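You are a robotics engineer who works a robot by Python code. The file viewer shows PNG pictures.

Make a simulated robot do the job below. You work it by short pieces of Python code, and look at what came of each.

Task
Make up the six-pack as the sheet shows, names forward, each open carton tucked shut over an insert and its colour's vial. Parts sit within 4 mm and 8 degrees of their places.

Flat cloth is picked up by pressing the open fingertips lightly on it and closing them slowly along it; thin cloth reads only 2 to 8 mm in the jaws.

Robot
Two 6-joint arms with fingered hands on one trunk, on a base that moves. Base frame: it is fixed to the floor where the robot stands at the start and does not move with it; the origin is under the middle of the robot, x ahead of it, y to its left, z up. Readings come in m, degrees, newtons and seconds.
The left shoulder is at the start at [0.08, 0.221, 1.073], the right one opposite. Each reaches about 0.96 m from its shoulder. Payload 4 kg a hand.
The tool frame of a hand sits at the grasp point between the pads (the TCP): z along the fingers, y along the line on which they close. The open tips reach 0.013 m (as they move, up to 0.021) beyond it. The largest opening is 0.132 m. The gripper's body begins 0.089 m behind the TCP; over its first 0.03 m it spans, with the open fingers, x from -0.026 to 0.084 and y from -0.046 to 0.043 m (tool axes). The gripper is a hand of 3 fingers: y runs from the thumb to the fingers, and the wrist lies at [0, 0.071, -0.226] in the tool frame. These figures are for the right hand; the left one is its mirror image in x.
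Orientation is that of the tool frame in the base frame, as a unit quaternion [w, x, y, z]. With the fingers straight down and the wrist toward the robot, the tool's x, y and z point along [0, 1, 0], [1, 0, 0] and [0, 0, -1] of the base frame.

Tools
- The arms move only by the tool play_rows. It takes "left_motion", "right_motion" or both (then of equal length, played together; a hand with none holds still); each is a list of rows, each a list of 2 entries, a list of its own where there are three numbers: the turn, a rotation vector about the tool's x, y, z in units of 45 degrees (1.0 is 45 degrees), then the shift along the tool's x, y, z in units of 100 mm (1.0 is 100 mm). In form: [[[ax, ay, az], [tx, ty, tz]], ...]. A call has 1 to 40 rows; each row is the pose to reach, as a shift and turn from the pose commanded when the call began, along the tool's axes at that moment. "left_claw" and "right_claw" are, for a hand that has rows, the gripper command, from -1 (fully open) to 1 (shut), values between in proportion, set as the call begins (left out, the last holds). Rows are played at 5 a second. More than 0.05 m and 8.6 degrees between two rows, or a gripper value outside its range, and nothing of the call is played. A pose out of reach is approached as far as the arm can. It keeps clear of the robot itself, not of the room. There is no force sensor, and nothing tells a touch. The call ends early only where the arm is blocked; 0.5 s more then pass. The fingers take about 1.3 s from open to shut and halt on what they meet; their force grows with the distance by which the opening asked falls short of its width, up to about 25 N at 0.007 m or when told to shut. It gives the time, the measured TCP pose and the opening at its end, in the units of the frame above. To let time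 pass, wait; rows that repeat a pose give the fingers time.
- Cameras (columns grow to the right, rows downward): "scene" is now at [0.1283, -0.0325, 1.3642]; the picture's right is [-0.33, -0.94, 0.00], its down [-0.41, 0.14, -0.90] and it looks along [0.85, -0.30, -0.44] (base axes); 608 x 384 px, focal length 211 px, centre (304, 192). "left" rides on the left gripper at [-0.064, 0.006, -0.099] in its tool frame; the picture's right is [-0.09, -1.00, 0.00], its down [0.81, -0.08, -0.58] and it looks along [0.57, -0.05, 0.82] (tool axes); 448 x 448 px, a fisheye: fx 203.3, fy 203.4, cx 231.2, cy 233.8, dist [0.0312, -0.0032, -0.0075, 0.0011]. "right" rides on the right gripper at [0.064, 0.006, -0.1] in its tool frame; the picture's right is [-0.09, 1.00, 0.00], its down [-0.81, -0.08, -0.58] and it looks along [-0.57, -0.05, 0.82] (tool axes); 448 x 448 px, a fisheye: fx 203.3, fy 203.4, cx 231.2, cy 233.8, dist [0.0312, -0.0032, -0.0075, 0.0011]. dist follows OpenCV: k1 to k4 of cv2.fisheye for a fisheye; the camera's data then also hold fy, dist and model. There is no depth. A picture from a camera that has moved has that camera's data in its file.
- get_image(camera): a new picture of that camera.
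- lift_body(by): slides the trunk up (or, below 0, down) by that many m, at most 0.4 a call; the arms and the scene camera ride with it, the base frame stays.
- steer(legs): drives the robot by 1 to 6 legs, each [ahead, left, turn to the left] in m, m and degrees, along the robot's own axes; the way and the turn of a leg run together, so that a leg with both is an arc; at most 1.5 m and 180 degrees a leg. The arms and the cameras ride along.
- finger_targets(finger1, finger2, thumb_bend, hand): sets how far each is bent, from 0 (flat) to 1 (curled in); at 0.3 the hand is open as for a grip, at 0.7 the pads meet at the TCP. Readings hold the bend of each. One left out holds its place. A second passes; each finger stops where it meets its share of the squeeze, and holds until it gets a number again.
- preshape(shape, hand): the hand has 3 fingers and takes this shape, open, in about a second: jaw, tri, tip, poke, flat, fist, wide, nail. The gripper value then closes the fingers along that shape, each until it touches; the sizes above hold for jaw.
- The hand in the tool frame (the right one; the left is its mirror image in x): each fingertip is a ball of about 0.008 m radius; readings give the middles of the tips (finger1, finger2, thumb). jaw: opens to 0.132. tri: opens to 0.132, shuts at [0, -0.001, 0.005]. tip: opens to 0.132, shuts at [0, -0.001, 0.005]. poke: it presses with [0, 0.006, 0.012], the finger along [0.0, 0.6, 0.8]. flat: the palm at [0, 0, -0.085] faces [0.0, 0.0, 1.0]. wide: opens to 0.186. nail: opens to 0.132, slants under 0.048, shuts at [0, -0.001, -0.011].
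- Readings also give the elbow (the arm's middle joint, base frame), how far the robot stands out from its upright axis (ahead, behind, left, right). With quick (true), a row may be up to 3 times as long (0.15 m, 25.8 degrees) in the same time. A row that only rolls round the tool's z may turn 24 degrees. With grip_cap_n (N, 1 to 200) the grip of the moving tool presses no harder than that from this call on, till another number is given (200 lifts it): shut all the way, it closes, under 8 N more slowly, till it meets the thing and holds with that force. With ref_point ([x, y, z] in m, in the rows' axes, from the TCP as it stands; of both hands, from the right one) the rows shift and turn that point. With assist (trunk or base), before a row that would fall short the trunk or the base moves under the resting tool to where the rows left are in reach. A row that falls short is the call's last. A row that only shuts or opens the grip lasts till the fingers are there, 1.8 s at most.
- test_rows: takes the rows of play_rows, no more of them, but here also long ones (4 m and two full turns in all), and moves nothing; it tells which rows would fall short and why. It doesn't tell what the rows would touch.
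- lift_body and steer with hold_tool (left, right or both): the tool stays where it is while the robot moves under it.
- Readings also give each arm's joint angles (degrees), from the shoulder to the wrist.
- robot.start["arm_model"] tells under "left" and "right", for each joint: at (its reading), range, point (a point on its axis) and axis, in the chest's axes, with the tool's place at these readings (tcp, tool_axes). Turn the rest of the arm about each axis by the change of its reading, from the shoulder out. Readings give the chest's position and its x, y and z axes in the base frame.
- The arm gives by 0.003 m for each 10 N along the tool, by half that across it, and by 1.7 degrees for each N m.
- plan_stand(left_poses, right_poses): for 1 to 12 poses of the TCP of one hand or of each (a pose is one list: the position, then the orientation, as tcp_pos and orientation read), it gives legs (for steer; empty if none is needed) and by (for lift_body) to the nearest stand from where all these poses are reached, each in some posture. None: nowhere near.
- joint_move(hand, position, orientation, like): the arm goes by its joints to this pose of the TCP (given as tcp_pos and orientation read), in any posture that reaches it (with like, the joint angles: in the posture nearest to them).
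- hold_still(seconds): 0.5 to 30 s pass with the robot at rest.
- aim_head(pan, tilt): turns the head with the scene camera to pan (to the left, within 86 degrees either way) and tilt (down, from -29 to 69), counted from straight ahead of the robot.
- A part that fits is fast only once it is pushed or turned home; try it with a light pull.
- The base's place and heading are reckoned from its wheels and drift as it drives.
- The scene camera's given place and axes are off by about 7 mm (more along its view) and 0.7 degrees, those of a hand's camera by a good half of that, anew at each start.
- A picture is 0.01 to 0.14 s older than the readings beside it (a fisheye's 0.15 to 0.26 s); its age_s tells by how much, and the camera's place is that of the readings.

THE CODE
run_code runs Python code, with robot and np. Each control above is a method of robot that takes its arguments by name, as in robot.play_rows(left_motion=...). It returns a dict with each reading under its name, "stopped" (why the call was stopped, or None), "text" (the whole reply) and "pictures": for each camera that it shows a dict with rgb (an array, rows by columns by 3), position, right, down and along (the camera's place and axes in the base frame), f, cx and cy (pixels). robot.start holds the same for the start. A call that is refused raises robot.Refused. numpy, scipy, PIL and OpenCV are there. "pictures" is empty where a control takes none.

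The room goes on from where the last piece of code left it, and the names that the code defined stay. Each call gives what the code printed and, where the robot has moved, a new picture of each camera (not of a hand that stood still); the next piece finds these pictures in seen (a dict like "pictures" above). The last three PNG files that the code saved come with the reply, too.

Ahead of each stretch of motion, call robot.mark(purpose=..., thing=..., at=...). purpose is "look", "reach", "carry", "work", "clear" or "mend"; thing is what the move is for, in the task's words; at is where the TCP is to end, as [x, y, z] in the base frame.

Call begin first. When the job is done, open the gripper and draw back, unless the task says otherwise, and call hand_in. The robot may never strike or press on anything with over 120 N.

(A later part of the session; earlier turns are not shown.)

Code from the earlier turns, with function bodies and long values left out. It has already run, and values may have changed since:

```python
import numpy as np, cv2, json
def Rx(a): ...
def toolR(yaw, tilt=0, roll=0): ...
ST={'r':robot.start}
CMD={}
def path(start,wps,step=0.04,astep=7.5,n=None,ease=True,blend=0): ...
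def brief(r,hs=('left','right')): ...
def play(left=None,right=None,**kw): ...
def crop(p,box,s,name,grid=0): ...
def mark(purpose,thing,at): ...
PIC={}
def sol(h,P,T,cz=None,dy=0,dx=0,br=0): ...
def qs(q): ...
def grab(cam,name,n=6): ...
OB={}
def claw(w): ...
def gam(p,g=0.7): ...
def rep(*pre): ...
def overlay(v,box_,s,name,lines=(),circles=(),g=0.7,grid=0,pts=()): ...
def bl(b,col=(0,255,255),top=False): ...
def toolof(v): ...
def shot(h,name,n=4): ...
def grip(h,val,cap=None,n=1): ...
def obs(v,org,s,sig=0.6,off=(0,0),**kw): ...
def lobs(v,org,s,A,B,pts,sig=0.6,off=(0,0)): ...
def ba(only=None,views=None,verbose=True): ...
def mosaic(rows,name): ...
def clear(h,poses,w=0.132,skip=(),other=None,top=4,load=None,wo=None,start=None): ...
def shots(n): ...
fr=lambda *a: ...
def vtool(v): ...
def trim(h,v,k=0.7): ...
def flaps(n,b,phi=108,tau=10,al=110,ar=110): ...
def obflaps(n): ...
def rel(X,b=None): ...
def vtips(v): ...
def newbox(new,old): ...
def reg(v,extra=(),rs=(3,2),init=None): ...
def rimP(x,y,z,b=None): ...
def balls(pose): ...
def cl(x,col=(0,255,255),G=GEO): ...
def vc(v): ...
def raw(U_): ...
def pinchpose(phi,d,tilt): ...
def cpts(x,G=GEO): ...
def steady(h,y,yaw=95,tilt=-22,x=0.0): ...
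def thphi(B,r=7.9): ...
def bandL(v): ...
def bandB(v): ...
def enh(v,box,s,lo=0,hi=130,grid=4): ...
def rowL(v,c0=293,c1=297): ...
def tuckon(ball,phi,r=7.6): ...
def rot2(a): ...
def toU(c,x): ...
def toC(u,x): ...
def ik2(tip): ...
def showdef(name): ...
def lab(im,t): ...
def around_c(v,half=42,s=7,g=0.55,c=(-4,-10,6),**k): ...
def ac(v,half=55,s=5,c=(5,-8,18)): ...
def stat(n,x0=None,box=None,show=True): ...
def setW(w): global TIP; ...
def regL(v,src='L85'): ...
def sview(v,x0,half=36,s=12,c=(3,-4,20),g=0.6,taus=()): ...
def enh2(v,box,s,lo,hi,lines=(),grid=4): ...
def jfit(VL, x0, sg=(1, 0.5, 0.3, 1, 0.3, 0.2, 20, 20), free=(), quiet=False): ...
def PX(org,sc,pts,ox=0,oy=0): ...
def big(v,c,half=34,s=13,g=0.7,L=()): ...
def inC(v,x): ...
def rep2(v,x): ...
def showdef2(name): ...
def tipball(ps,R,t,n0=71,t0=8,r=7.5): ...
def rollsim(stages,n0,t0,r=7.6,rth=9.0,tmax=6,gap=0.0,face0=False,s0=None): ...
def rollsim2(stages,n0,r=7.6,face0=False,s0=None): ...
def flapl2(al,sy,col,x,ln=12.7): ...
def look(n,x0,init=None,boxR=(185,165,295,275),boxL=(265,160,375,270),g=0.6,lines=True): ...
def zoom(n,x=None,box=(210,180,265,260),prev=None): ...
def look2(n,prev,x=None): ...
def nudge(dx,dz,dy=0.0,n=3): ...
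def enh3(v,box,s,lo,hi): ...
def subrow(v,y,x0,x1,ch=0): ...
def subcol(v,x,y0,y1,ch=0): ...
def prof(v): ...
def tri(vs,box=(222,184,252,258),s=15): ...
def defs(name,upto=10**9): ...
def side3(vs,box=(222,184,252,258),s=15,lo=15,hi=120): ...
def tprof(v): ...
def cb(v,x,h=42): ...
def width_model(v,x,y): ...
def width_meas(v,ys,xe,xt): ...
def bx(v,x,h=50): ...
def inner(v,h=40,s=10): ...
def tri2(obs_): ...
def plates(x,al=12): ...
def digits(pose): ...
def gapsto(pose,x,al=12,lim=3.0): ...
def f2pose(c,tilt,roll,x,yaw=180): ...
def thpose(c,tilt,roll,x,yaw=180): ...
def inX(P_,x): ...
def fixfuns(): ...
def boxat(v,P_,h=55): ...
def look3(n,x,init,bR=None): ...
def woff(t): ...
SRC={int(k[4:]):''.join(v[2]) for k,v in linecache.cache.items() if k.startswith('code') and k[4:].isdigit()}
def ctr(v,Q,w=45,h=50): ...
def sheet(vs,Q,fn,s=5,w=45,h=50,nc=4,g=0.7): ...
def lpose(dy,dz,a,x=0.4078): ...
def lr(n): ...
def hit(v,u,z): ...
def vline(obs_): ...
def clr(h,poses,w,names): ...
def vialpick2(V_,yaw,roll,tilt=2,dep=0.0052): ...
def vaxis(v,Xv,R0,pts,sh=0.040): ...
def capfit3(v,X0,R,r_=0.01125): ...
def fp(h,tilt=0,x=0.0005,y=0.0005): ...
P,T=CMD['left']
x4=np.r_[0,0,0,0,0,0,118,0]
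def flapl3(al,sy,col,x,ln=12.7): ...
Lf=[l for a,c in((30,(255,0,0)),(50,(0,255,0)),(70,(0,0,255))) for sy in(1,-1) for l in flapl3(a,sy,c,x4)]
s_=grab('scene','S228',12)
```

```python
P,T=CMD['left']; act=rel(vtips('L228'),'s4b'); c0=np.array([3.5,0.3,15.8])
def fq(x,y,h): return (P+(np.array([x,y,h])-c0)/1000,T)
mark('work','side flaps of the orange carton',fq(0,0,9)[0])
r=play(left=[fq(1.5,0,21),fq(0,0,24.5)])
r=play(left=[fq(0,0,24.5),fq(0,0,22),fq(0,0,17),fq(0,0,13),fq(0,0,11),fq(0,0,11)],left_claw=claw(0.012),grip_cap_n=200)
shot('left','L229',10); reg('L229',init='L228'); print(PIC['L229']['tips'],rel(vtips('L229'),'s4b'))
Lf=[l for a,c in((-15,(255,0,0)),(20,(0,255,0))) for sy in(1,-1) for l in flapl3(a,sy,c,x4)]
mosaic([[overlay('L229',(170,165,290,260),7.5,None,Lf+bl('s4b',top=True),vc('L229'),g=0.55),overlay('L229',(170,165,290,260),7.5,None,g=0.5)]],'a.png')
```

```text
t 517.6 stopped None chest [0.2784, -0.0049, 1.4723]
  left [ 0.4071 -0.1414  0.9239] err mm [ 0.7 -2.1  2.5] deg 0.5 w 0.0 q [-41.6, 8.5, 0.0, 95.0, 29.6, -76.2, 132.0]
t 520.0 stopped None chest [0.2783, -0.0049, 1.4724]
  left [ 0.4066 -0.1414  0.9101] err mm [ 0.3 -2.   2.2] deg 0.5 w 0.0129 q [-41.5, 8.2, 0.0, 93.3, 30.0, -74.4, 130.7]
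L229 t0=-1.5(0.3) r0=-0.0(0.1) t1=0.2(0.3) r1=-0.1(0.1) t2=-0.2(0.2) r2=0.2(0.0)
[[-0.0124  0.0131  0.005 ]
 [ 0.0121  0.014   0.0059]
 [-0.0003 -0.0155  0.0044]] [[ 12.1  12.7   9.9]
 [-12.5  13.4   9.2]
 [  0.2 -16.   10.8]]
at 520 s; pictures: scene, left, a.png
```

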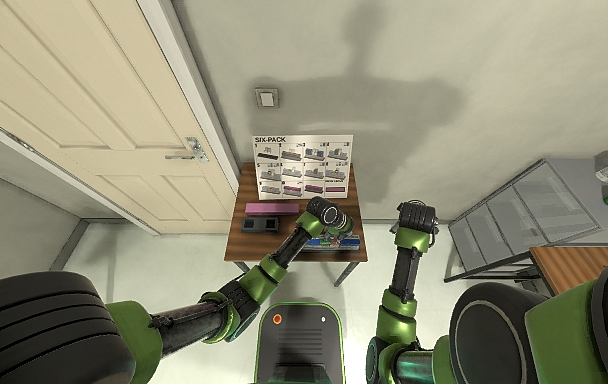

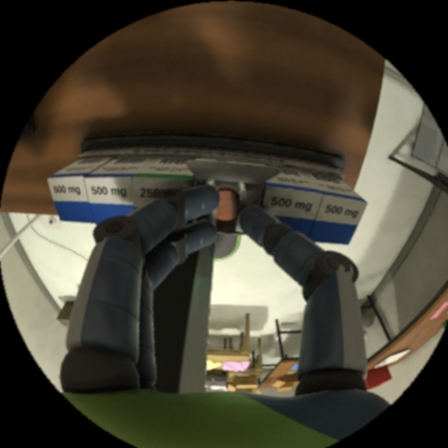

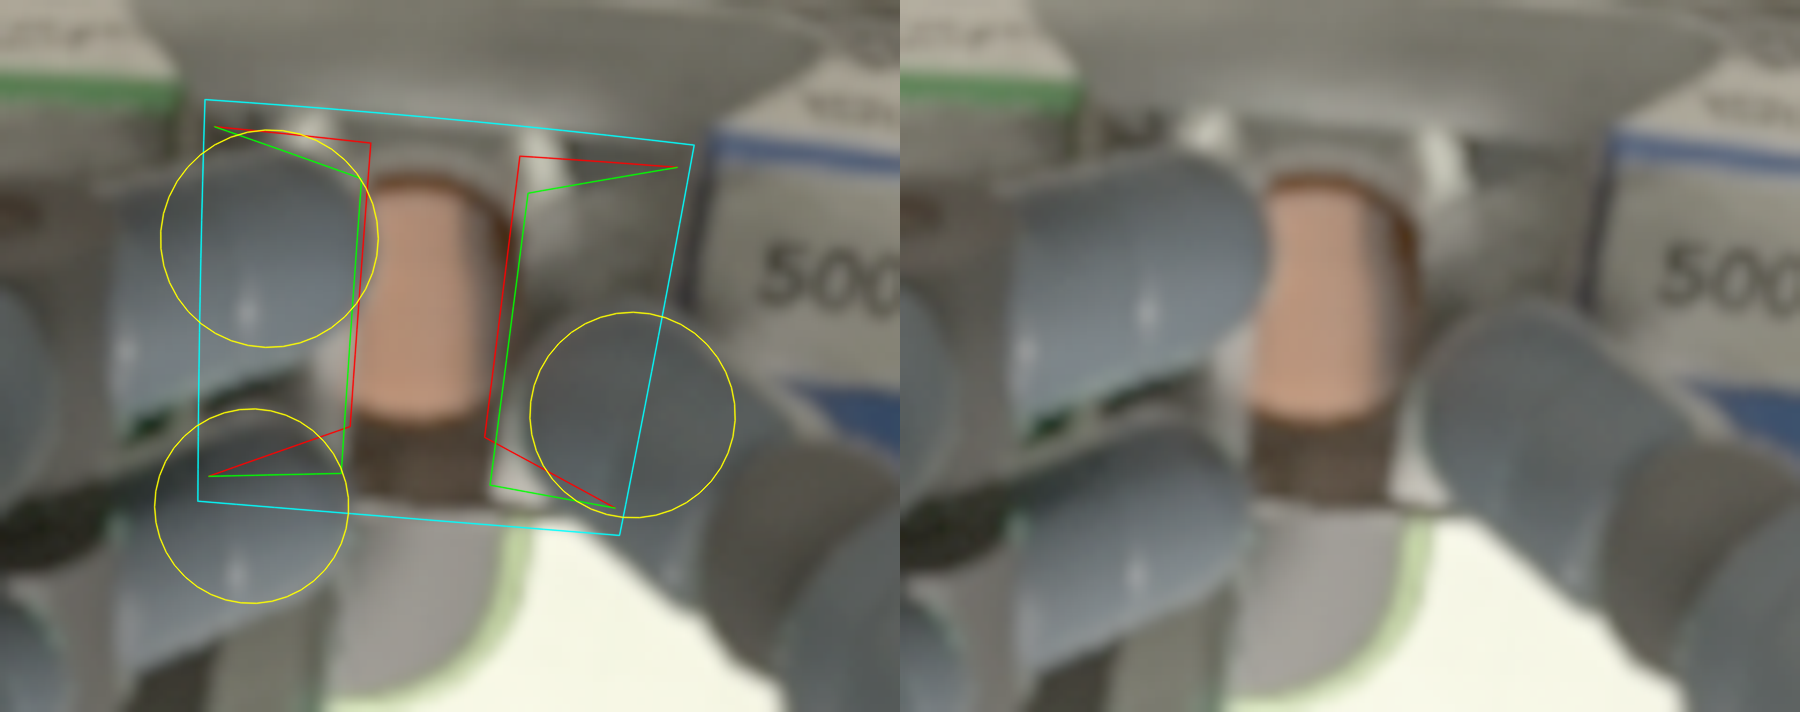

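```python
r=play(left=[fq(0,1.5,10.2),fq(0,2,9),fq(0,2,8.4),fq(0,2,8.4)])
shot('left','L230',10); reg('L230',init='L229'); print(PIC['L230']['tips'],rel(vtips('L230'),'s4b'))
mosaic([[overlay('L230',(170,165,290,260),7.5,None,Lf+bl('s4b',top=True),vc('L230'),g=0.55),overlay('L230',(170,165,290,260),7.5,None,g=0.5)]],'a.png')
```

```text
t 521.2 stopped None chest [0.2773, -0.0052, 1.4711]
  left [ 0.4064 -0.1391  0.9092] err mm [ 0.  -1.8  3.9] deg 0.6 w 0.0129 q [-41.2, 7.8, 0.0, 93.6, 30.3, -74.2, 130.4]
L230 t0=-0.6(0.3) r0=-0.3(0.1) t1=-1.0(0.3) r1=-0.1(0.1) t2=-0.2(0.2) r2=0.3(0.0)
[[-0.0124  0.0131  0.005 ]
 [ 0.0121  0.014   0.0059]
 [ 0.0002 -0.0158  0.0036]] [[ 11.3  14.5   9.3]
 [-13.2  15.2   8.6]
 [ -1.  -14.5  11.1]]
at 521 s; pictures: scene, a.png
```

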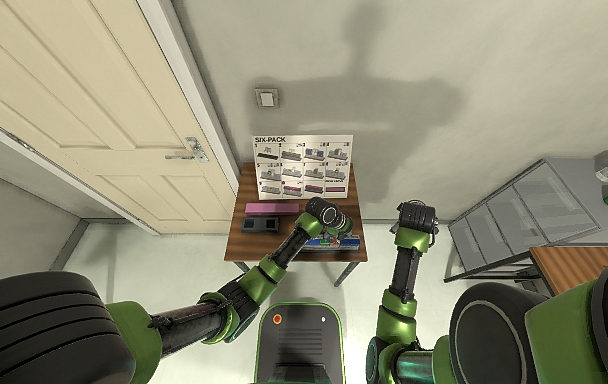

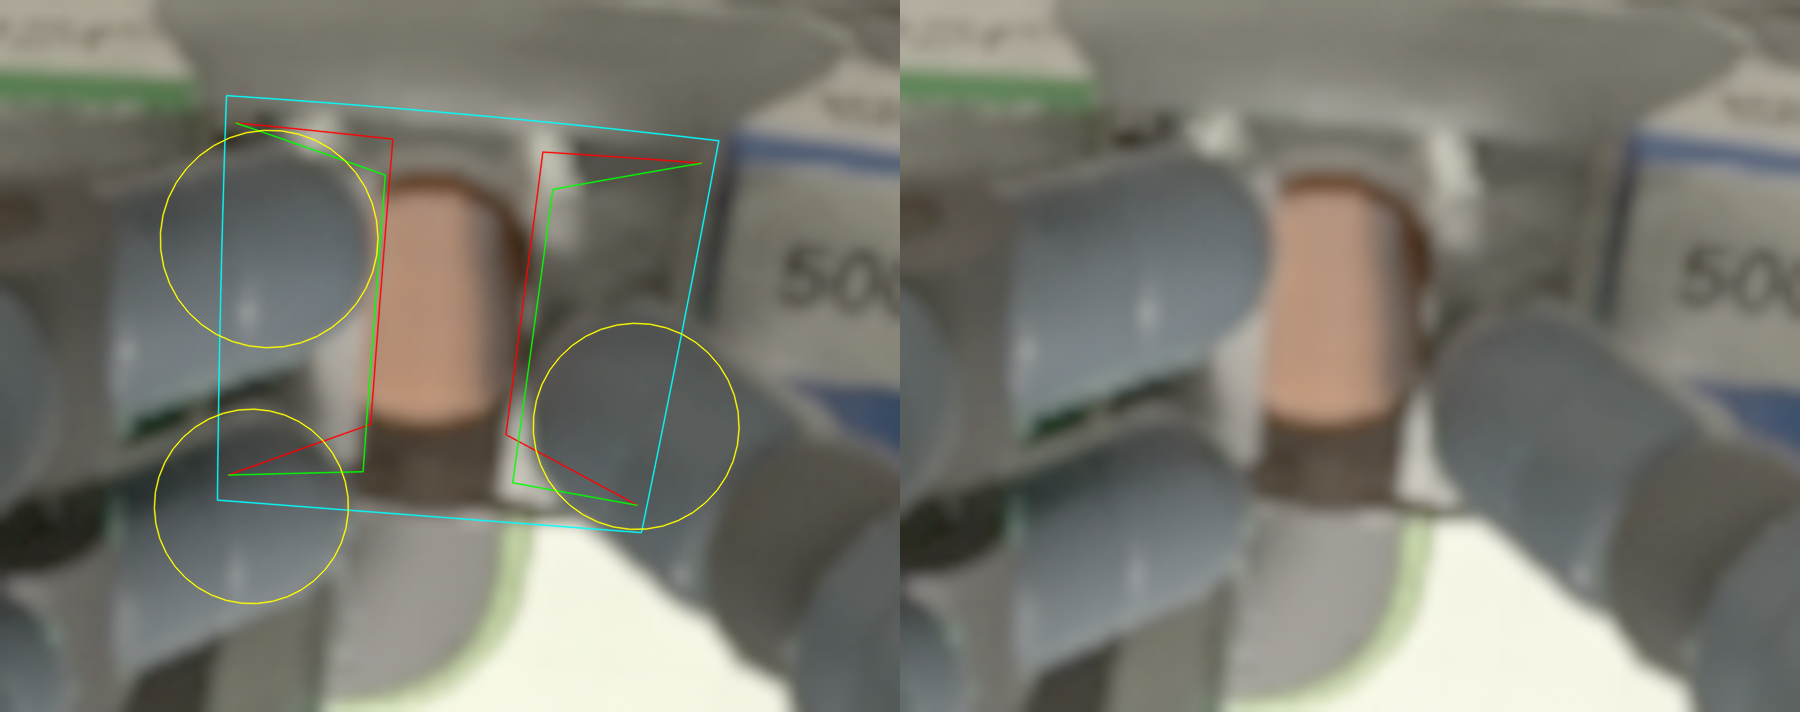

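```python
r=play(left=[fq(0.3,1.5,11),fq(0.5,1.2,12.2)])
r=robot.finger_targets(finger1=0.69,finger2=0.69,thumb_bend=0.695,hand='left'); ST['r']=r; brief(r,['left']); print(r['left_fingertips'],r['left_bend'])
shot('left','L231',10); reg('L231',init='L230'); print(rel(vtips('L231'),'s4b'))
mosaic([[overlay('L231',(170,165,290,260),7.5,None,Lf+bl('s4b',top=True),vc('L231'),g=0.55),overlay('L231',(170,165,290,260),7.5,None,g=0.5)]],'a.png')
```

```text
t 521.9 stopped None chest [0.2785, -0.0061, 1.4702]
  left [ 0.4061 -0.1376  0.9088] err mm [-0.7  0.5 -0.3] deg 0.6 w 0.0124 q [-41.3, 7.9, 0.0, 93.6, 30.1, -74.6, 130.6]
t 523.3 stopped None chest [0.2782, -0.0062, 1.4704]
  left [ 0.406  -0.1376  0.9092] err mm [-0.9  0.6  0.1] deg 0.6 w 0.0084 q [-41.3, 7.9, 0.0, 93.7, 30.1, -74.7, 130.7]
[[-0.0122, 0.0094, 0.0045], [0.0118, 0.012, 0.0046], [-0.0007, -0.0106, 0.0038]] [0.69, 0.67, 0.69]
L231 t0=-0.5(0.3) r0=0.2(0.1) t1=0.1(0.3) r1=-0.2(0.1) t2=-0.3(0.2) r2=0.0(0.0)
[[ 11.5  10.7  10.2]
 [-12.5  13.1  10.2]
 [  0.2  -9.4  11. ]]
at 524 s; pictures: scene, left, a.png
```

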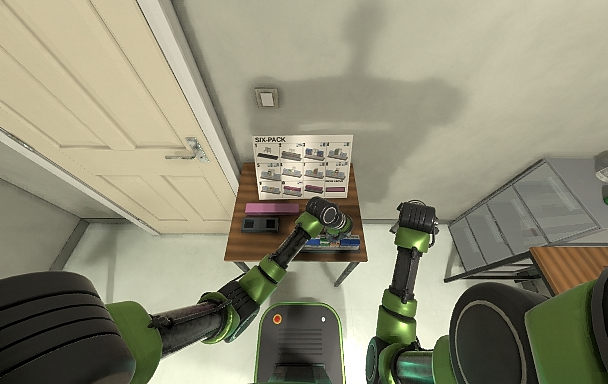

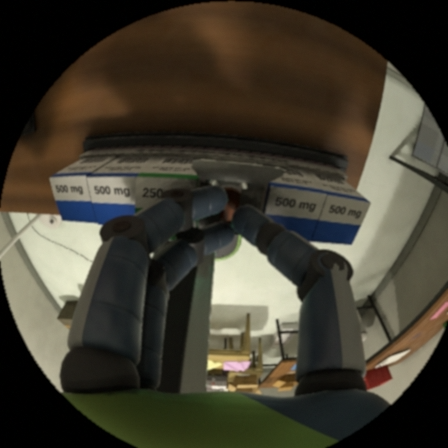

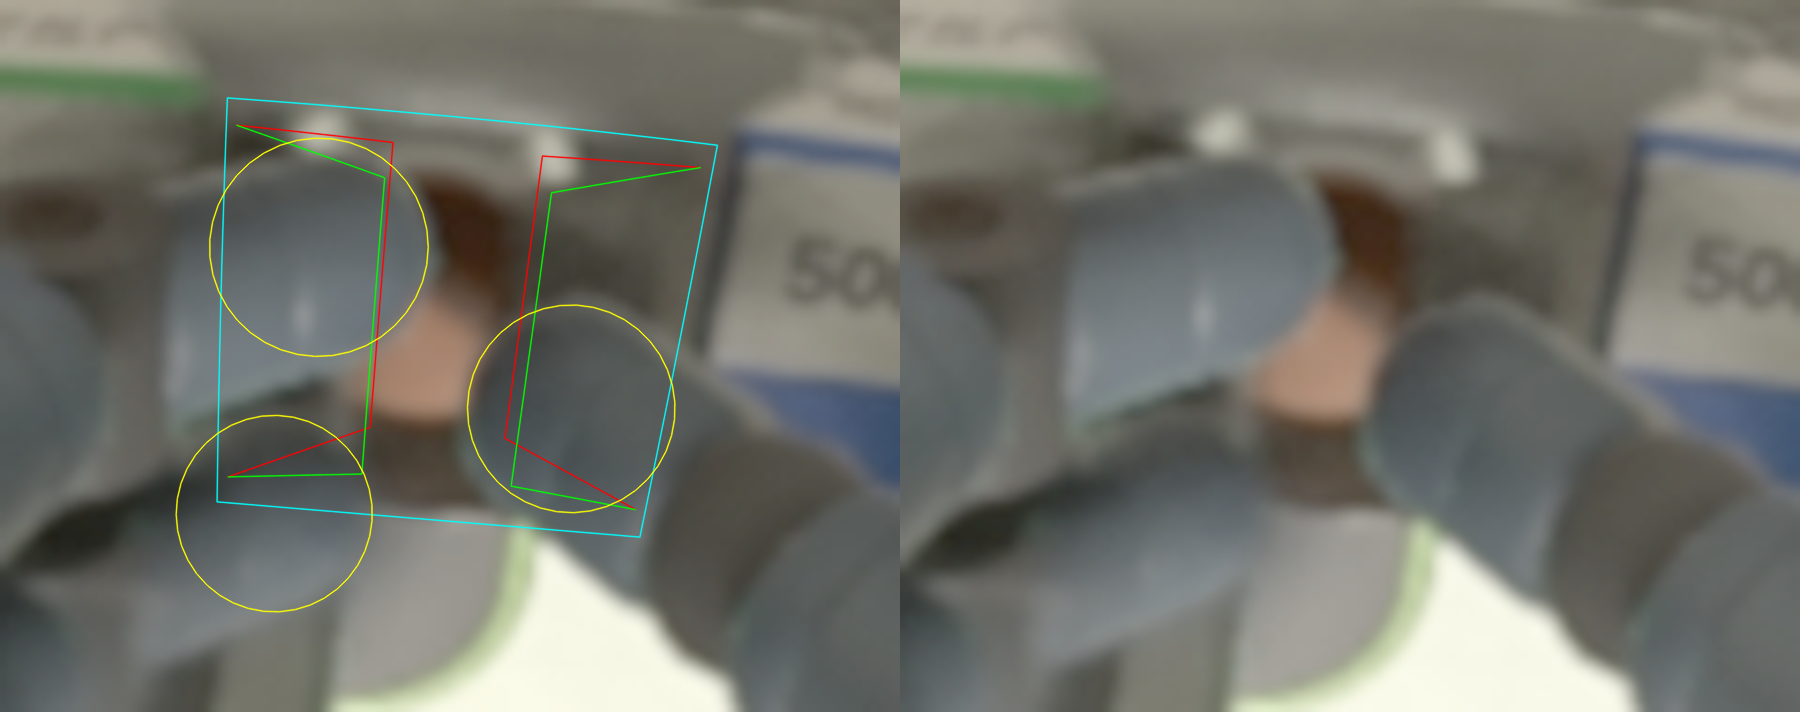

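```python
r=play(left=[fq(0.5,0.8,10),fq(0.5,0.6,8.3),fq(0.5,0.6,7.4),fq(0.5,0.6,7.4)])
shot('left','L232',10); reg('L232',init='L231'); print(r['left_fingertips'],rel(vtips('L232'),'s4b'))
mosaic([[overlay('L232',(170,165,290,260),7.5,None,Lf+bl('s4b',top=True),vc('L232'),g=0.55),overlay('L232',(170,165,290,260),7.5,None,g=0.5)]],'a.png')
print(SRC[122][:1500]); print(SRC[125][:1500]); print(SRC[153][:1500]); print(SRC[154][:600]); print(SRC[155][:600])
```

```text
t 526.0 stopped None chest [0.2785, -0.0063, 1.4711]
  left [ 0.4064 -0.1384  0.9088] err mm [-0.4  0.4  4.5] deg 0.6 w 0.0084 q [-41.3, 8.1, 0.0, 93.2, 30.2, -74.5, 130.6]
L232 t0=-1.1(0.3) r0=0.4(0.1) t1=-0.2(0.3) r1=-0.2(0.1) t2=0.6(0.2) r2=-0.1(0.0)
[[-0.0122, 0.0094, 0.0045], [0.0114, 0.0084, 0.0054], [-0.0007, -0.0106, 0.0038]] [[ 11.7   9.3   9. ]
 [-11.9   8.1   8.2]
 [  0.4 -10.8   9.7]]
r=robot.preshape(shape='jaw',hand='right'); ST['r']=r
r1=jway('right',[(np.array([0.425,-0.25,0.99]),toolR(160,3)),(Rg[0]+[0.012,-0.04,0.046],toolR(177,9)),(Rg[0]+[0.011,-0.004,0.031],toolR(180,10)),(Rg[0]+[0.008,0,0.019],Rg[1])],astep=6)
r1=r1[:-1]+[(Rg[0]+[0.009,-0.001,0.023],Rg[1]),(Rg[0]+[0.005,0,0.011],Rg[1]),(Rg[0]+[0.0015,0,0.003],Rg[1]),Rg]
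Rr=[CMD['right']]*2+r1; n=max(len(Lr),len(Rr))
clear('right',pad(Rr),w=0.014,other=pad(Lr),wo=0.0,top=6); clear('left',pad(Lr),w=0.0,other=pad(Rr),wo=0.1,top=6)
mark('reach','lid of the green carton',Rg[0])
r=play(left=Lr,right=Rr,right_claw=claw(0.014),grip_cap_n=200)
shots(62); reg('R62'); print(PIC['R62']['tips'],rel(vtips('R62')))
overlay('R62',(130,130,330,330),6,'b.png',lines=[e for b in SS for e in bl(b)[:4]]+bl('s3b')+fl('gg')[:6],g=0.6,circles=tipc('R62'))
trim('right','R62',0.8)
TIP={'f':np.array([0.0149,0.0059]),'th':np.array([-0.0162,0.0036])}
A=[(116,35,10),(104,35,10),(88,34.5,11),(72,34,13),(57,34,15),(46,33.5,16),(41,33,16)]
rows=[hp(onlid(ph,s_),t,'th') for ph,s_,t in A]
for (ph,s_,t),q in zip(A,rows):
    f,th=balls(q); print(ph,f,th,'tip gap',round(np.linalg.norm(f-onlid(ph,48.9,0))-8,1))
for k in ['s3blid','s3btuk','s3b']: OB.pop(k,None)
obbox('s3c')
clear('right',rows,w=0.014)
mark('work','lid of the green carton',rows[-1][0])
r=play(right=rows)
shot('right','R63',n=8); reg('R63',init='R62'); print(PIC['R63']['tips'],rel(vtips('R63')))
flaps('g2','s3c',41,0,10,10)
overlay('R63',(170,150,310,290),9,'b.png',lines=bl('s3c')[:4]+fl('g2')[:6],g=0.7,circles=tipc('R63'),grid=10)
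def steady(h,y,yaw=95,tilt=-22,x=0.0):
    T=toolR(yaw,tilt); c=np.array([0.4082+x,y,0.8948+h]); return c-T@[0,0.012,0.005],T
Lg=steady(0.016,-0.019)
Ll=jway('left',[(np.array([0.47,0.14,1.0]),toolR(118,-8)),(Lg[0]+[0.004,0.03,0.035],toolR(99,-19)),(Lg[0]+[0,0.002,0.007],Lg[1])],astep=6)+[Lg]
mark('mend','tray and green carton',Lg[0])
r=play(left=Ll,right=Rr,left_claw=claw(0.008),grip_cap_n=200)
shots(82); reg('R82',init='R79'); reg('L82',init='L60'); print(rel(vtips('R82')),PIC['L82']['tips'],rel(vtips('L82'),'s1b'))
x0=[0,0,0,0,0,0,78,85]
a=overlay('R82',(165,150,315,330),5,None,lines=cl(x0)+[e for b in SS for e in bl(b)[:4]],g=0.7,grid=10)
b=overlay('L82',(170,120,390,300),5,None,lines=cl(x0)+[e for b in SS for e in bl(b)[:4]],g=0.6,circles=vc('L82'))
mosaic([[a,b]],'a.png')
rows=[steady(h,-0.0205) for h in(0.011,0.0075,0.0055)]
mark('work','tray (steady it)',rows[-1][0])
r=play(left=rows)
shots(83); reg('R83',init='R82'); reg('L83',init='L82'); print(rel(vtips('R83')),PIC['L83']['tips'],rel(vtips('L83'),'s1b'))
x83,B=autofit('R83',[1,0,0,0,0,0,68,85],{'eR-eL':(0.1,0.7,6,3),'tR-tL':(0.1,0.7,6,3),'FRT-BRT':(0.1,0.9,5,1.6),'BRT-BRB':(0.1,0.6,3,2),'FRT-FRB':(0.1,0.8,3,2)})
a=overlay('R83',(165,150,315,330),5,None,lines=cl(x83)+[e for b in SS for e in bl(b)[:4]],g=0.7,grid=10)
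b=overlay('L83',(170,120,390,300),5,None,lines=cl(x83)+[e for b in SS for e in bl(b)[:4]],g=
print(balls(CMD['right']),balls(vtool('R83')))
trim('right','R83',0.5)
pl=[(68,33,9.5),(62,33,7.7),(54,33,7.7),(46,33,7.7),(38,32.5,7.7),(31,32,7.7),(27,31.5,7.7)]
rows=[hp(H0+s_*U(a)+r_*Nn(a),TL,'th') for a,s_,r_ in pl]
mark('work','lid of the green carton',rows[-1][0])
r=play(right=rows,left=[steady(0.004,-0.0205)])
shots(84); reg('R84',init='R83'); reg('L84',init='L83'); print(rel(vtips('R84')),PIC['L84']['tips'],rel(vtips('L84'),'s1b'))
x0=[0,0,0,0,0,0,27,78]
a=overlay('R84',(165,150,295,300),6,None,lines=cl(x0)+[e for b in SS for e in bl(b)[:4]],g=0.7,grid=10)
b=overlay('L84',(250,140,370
at 526 s; pictures: scene, a.png
```

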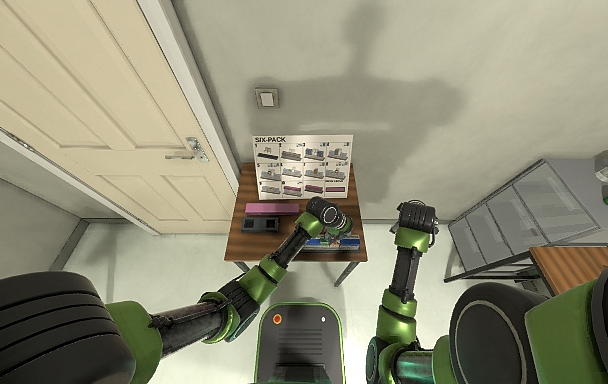

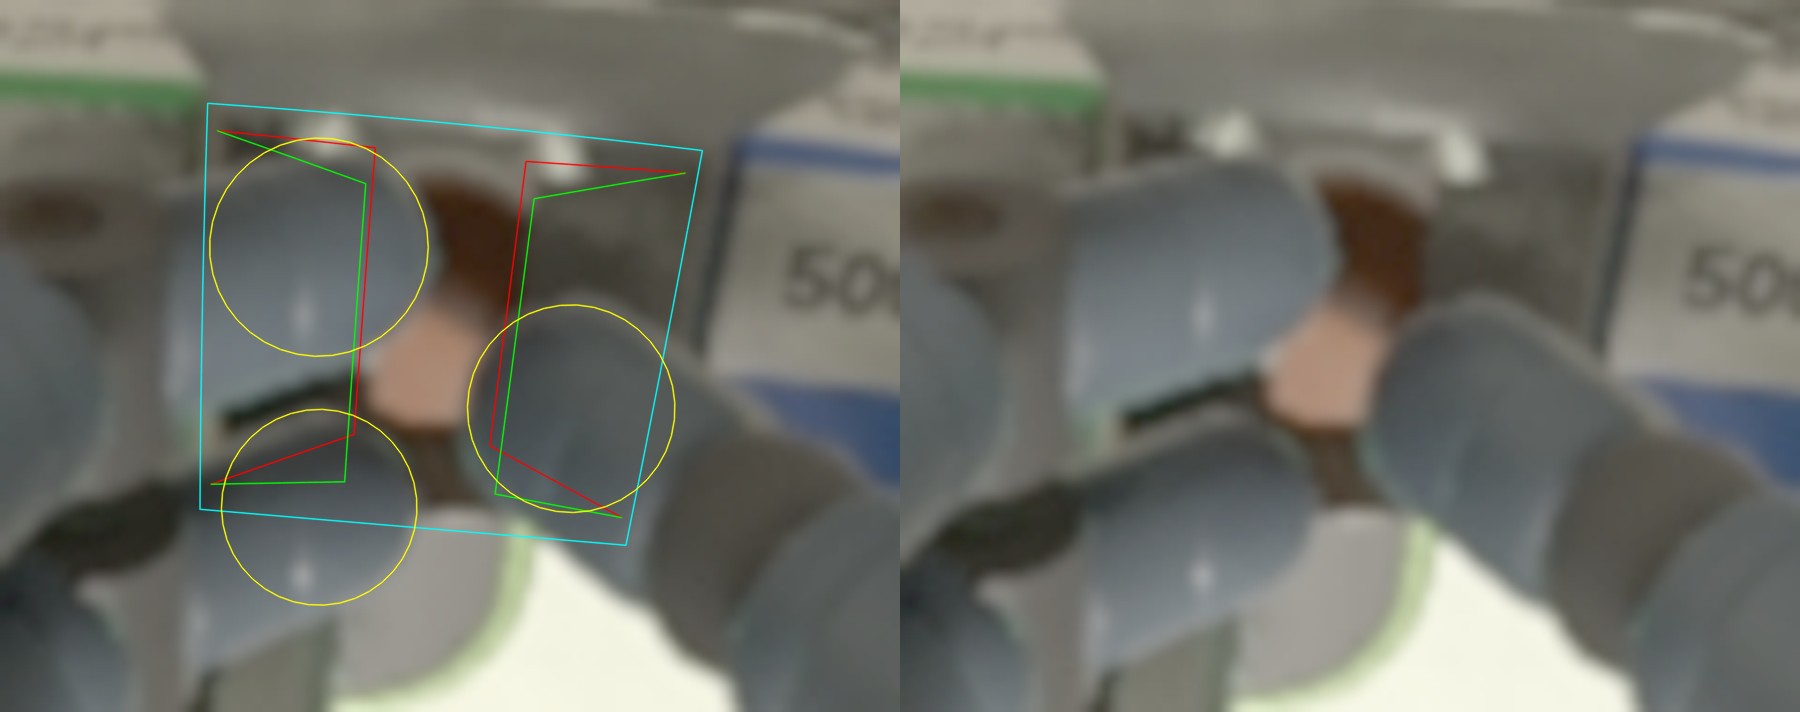

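```python
for nm in('pinchpose','foldsim','balls','yz','vtips','vc'): showdef2(nm)
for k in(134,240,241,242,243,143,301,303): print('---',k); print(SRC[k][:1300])
print(x68 if 'x68' in globals() else '', rel(vtips('R123'),'s3c'),rel(vtips('R124'),'s3c'),rel(vtips('R68'),'s3c'),rel(vtips('R69'),'s3c'))
```

```text
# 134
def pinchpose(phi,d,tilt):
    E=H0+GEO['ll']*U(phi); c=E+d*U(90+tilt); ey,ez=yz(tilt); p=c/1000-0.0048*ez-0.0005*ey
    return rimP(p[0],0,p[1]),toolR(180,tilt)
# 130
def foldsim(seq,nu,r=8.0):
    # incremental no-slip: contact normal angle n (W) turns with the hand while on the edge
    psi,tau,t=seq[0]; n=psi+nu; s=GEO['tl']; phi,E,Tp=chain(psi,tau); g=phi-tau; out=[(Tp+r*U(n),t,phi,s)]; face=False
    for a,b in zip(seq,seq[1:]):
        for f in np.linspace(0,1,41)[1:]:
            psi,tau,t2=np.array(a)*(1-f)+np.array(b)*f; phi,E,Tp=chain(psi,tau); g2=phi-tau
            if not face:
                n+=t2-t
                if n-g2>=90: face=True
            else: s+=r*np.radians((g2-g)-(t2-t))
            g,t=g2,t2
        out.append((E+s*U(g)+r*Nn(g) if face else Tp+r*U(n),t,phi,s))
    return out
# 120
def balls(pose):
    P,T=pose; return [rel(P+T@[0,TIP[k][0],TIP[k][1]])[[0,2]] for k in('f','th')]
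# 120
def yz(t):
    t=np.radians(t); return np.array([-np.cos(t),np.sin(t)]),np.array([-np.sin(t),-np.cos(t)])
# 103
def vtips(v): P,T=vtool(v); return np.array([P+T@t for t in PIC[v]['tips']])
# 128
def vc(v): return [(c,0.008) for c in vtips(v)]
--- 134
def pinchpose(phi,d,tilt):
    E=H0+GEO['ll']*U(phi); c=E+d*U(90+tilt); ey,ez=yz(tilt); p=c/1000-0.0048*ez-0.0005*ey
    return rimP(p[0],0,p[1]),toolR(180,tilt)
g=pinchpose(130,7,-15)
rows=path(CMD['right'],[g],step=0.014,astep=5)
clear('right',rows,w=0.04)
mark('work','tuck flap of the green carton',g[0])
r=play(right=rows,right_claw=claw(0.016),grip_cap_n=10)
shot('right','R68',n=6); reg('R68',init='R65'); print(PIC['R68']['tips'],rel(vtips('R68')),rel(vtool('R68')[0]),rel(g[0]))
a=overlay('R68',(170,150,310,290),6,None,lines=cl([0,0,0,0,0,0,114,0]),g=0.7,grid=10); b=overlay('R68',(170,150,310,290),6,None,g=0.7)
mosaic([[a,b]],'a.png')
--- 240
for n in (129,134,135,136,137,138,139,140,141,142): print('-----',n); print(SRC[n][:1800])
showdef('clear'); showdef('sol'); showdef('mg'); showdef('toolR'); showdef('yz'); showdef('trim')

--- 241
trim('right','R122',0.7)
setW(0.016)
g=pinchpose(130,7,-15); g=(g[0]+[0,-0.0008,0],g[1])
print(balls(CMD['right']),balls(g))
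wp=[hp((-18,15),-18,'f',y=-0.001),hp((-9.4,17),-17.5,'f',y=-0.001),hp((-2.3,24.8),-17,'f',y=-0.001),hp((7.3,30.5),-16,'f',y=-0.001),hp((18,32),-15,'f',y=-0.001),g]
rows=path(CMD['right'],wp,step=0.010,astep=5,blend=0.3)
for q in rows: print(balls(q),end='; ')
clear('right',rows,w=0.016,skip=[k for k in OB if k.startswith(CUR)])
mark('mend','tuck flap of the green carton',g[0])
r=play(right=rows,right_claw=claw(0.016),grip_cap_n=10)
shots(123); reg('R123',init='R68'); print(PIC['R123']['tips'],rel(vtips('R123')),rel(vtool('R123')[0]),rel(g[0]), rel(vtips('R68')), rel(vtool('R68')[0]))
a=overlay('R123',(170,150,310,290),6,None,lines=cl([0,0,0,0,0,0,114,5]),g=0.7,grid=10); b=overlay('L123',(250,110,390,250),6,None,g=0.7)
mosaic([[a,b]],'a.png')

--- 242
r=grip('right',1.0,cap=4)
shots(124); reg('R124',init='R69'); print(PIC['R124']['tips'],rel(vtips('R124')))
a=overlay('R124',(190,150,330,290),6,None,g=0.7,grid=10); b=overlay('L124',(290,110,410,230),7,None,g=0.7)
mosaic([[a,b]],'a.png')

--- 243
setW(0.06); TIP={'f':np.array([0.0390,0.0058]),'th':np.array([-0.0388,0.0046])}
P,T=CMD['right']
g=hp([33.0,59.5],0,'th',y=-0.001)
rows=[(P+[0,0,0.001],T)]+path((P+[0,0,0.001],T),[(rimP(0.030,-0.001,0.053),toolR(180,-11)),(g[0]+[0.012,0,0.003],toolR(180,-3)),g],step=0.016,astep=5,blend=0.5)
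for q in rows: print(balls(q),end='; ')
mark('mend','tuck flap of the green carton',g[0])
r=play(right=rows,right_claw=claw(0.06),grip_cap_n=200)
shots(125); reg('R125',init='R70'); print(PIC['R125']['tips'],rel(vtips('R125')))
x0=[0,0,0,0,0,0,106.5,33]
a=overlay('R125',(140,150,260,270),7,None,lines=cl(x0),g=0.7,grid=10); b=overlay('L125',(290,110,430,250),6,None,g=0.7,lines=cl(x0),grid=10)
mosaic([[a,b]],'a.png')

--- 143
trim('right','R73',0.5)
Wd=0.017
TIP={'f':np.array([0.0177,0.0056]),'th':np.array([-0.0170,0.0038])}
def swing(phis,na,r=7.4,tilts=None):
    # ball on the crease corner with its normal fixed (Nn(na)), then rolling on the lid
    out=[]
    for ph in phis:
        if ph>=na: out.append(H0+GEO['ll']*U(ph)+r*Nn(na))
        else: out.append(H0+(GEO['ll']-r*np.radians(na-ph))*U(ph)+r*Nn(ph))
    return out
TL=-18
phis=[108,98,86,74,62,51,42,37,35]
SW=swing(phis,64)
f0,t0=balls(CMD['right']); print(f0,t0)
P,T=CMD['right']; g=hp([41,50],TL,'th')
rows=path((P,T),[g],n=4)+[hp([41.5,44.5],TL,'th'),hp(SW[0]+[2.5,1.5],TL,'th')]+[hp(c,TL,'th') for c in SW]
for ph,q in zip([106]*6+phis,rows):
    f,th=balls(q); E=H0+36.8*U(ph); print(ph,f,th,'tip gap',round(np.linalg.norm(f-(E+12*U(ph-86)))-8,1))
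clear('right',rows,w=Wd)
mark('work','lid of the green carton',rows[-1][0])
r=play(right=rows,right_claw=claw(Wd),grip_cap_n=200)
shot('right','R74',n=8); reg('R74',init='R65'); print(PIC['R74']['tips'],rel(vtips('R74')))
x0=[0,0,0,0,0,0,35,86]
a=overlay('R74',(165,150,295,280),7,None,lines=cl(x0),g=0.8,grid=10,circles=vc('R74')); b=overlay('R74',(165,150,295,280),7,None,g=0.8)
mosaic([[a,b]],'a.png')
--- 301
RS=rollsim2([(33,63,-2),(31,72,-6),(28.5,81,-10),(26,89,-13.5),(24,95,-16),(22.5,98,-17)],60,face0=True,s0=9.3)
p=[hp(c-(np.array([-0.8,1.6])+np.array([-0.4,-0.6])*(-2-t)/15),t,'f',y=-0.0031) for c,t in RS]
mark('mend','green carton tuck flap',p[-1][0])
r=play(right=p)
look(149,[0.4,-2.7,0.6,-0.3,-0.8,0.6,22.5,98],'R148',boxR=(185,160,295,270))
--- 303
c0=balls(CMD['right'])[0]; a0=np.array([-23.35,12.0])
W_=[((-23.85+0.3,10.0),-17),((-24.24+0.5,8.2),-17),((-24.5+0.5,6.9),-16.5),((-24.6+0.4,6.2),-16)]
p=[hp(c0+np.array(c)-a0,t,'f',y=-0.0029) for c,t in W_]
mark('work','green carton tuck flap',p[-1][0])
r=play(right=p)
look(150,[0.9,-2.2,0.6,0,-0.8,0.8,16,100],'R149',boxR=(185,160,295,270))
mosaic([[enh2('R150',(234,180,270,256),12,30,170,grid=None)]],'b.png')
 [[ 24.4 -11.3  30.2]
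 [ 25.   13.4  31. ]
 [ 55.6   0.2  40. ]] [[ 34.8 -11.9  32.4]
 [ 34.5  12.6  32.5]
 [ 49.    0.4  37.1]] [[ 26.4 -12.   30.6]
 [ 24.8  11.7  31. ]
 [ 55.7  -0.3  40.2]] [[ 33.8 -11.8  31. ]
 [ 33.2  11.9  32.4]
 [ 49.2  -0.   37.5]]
at 526 s; pictures: none, as the robot has not moved
```

```python
print('steady was',toolof('L163b')[0],vtool('L163b')[0],PIC['L163b']['tips'],'CMD',steady(0.004,-0.0205)[0])
for k in [k for k in OB if k.startswith('s4')]: OB.pop(k)
flaps('of','s4b',118.3,0,35,35); obflaps('of')
P,T=CMD['left']; Fc=P+T@[0,0.009,0.005]
def rock(t,dz): Tn=T@Rx(-t); return (Fc+[0,0,dz]-Tn@[0,0.009,0.005],Tn)
l1=[rock(4,0.001),rock(7.5,0.0012),rock(7.5,0.0012),rock(4,0.008)]
print([np.round(rel(q[0]+q[1]@[0,-0.0106,0.0038]),1).tolist() for q in l1])
Lg=steady(0.014,-0.0205)
l2=path(l1[-1],[(P+[0,0.002,0.036],T),([0.409,-0.075,0.945],toolR(93,-13)),(Lg[0]+[0,-0.003,0.012],Lg[1]),Lg],step=0.025,astep=6,blend=0.6)
pl=l1+l2
setW(0.016); g=pinchpose(130,7,-15); g=(g[0]+[0,-0.0015,0],g[1]); print(g[0],qs(sol('right',*g)),balls(g))
Hh=(g[0]+[-0.004,-0.002,0.024],g[1])
pr=[CMD['right']]*5+path(CMD['right'],[([0.43,-0.24,0.985],toolR(165,-11)),(Hh[0]+[0,-0.012,0.008],toolR(179,-15)),Hh],step=0.03,astep=7,blend=0.6)
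clear('left',pl[3:],w=0.004,skip=('table',),other=pr[3:],wo=0.03,top=6,start=pl[2]); clear('right',pr,w=0.03,skip=('table',),other=pl,wo=0.004,top=5); print(len(pl),len(pr))
```

```text
steady was [ 0.4077 -0.0307  0.9128] [ 0.4078 -0.0309  0.9121] [[-0.012   0.0121  0.0048]
 [ 0.0125  0.0113  0.0049]
 [-0.0004 -0.0123  0.0039]] CMD [ 0.409  -0.0297  0.9079]
[[-0.4, -11.5, 5.3], [-0.4, -11.5, 4.3], [-0.4, -11.5, 4.3], [-0.4, -11.5, 12.3]]
[ 0.4469 -0.1394  0.9348] [-19, -19, 120, -21, -50, -155] m17 [array([25.9, 31.1]), array([56.7, 40.3])]
left rows 8 step 0.024 5.3 margin 37 dq 7 | glid -9mm r0 f; s4bfR -4mm r0 th; s4bfL -2mm r0 f; s4b 3mm r0 th; s4blid 4mm r0 f; s1b 7mm r7 f
right rows 14 step 0.028 6.0 margin 11 dq 5 | glid 19mm r13 f; s4btuk 20mm r13 f; s4blid 21mm r13 f; s4bfL 38mm r13 f; s4bfR 39mm r13 f
11 14
at 526 s; pictures: none, as the robot has not moved
```

```python
l1=[rock(4,0.0015),rock(7.5,0.002),rock(7.5,0.002),rock(4,0.010)]
l2=path(l1[-1],[(P+[0,0.002,0.038],T),([0.409,-0.075,0.945],toolR(93,-13)),(Lg[0]+[0,-0.003,0.012],Lg[1]),Lg],step=0.025,astep=6,blend=0.6)
pl=l1+l2+[steady(0.009,-0.0205),steady(0.0065,-0.0205),steady(0.0055,-0.0205)]
mark('reach','lid of the orange carton',Hh[0])
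r=play(left=pl+[pl[-1]],right=pr); shots(233)
reg('R233'); reg('L233',init='L163b'); print(rel(vtips('R233')),rel(vtips('L233'),'s1b'))
b_=boxat('R233',rimP(0.012,0,0.015),60); print(b_)
Lf=[l for a,c in((20,(255,0,0)),(45,(0,255,0))) for sy in(1,-1) for l in flapl3(a,sy,c,x4)]
mosaic([[overlay('R233',b_,7,None,cl(x4)+Lf,vc('R233'),g=0.6,grid=20),overlay('R233',b_,7,None,g=0.6)]],'a.png')
```

```text
t 529.9 stopped None chest [0.2788, -0.0048, 1.4712]
  left [ 0.408  -0.03    0.9116] err mm [-1.  -0.2  2.2] deg 0.2 w 0.0084 q [-17.6, -8.3, 0.0, 104.7, 58.2, -73.1, 107.0]
  right [ 0.4413 -0.1387  0.9614] err mm [-1.7  2.7  2.6] deg 0.3 w 0.0151 q [-19.8, -20.1, 0.0, 125.4, -20.2, -53.4, -156.1]
R233 t0=-1.3(0.3) r0=0.1(0.1) t1=0.1(0.3) r1=-0.0(0.1) t2=0.2(0.3) r2=-0.2(0.1)
L233 t0=-0.3(0.2) r0=0.3(0.1) t1=0.1(0.3) r1=-0.0(0.1) t2=-0.0(0.3) r2=-0.2(0.1)
[[ 22.2 -13.1  57.3]
 [ 23.9  11.4  54.7]
 [ 54.5  -0.7  65.9]] [[ 12.1  -0.5   7.6]
 [-11.8  -1.8   7.9]
 [  2.2 -18.6  17.1]]
(217, 137, 337, 257)
at 530 s; pictures: scene, right, left, a.png
```

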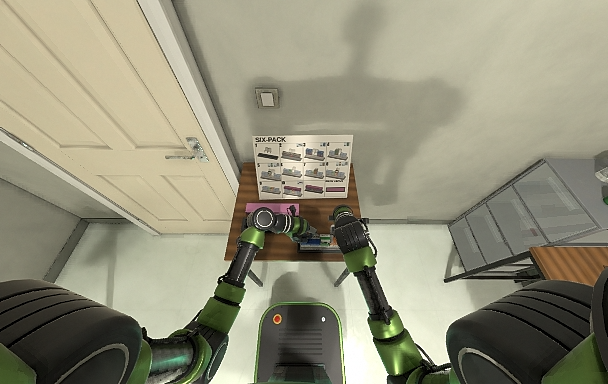

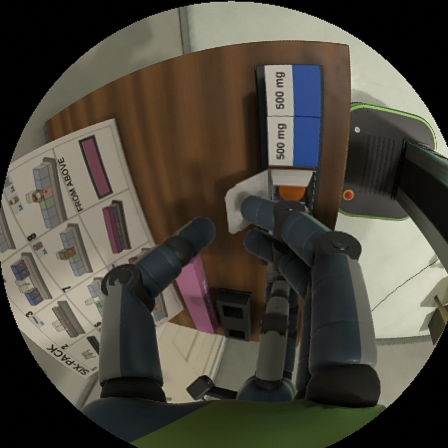

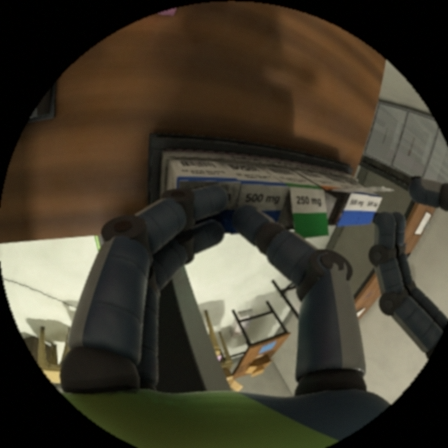

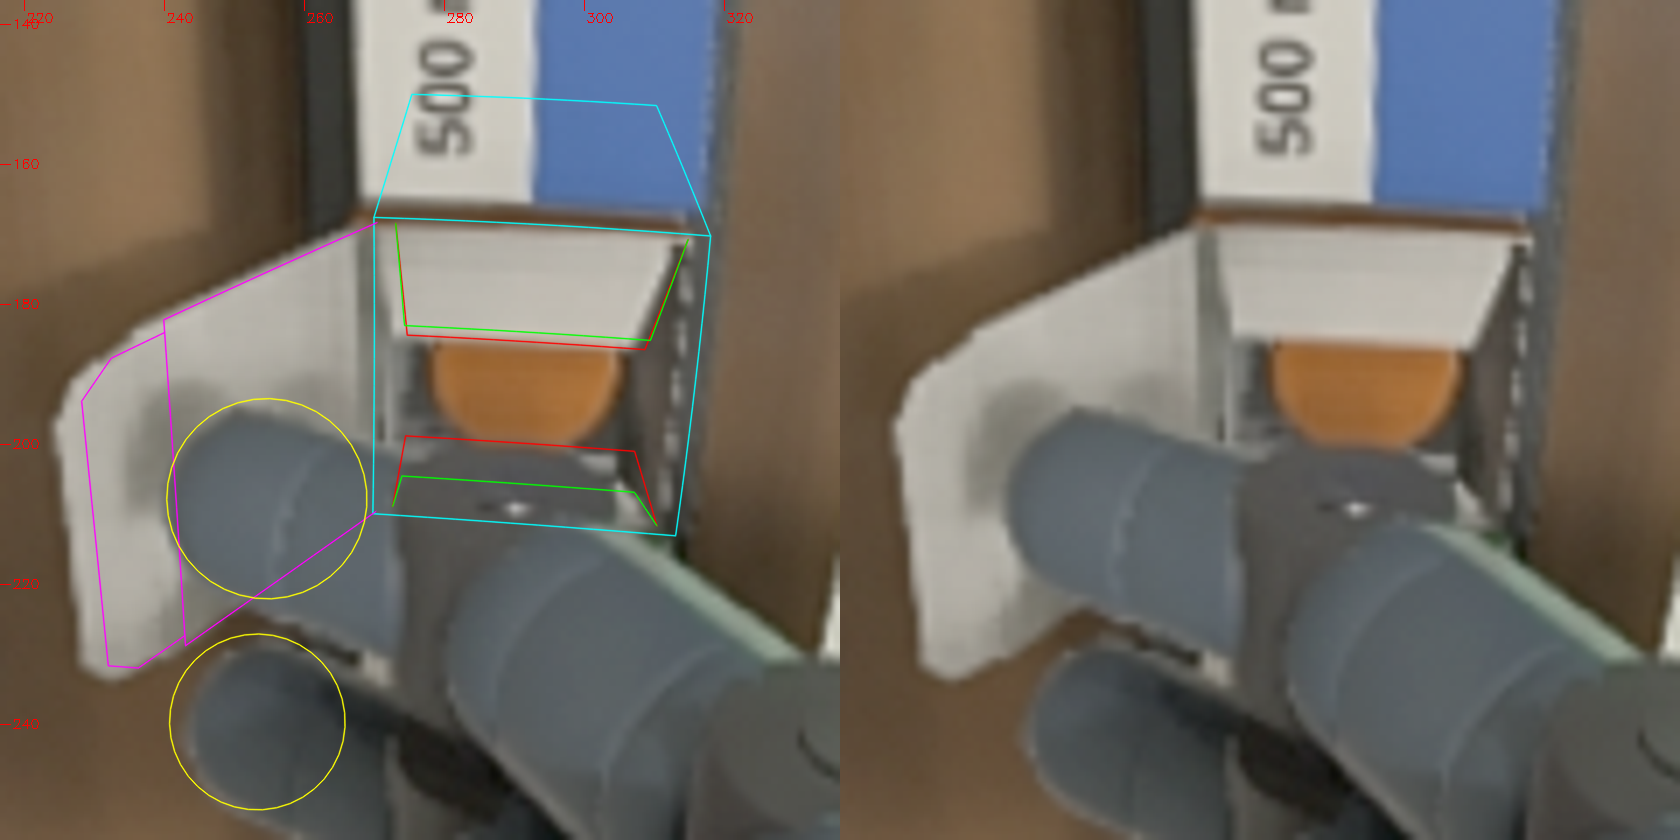

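```python
newbox('s4c','s4b'); CUR='s4c'
obs('R233',(217,137),7,0.6,off=(840,0),s4c_BRT=(1197,222),s4c_FRT=(1533,239))
lobs('R233',(217,137),7,'s4c.FRT','s4c.FLT',[(1523,350),(1516,430),(1510,490)],off=(840,0)); lobs('R233',(217,137),7,'s4c.BRT','s4c.BLT',[(1196,300),(1196,400)],off=(840,0))
ba(only=fr('s4c'),views=['R233'],verbose=False); rep('s4c')
for k in [k for k in OB if k.startswith('s4')]: OB.pop(k)
flaps('of','s4c',118.3,0,28,28); obflaps('of')
trim('right','R233',0.8); setW(0.016)
g=pinchpose(130,7,-15); g=(g[0]+[0,-0.0008,0],g[1])
rows=path(CMD['right'],[g],step=0.012)
for q in rows: print(balls(q),end='; ')
mark('work','tuck flap of the orange carton',g[0])
r=play(right=rows+[rows[-1]],left=[steady(0.0045,-0.0205)]); shots(234); reg('R234',init='R233'); print(rel(vtips('R234')))
b_=(170,150,310,290)
mosaic([[overlay('R234',b_,6,None,cl(x4),vc('R234'),g=0.6,grid=20),overlay('R234',b_,6,None,g=0.6)],[overlay('R123',b_,6,None,g=0.6),overlay('L234',(308,130,448,270),6,None,g=0.6)]],'a.png')
```

```text
s4c x=409.2(0.2) y=-137.4(0.4) a=0.2(0.6)
trim right [1.3 2.5 1.4] [-0.14 -0.41  0.28]
[array([22.1, 51.2]), array([52.8, 60.4])]; [array([23.7, 42.8]), array([54.5, 52. ])]; [array([25.3, 34.4]), array([56.1, 43.6])]; [array([25.9, 31.1]), array([56.7, 40.3])]; t 531.5 stopped None chest [0.2786, -0.0046, 1.4712]
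  left [ 0.4079 -0.03    0.9116] err mm [-1.1 -0.3  3.2] deg 0.2 w 0.0075 q [-17.6, -8.3, 0.0, 104.7, 58.2, -73.1, 106.9]
  right [ 0.4465 -0.1392  0.9338] err mm [-2.3 -1.  -1. ] deg 0.6 w 0.0151 q [-19.6, -19.5, 0.0, 120.8, -21.3, -50.4, -154.1]
R234 t0=-3.3(0.2) r0=0.1(0.1) t1=0.4(0.3) r1=0.3(0.1) t2=0.8(0.2) r2=0.0(0.1)
[[ 24.6 -13.3  31.4]
 [ 26.7  11.   28.7]
 [ 57.3  -1.6  39.5]]
at 532 s; pictures: scene, right, a.png
```

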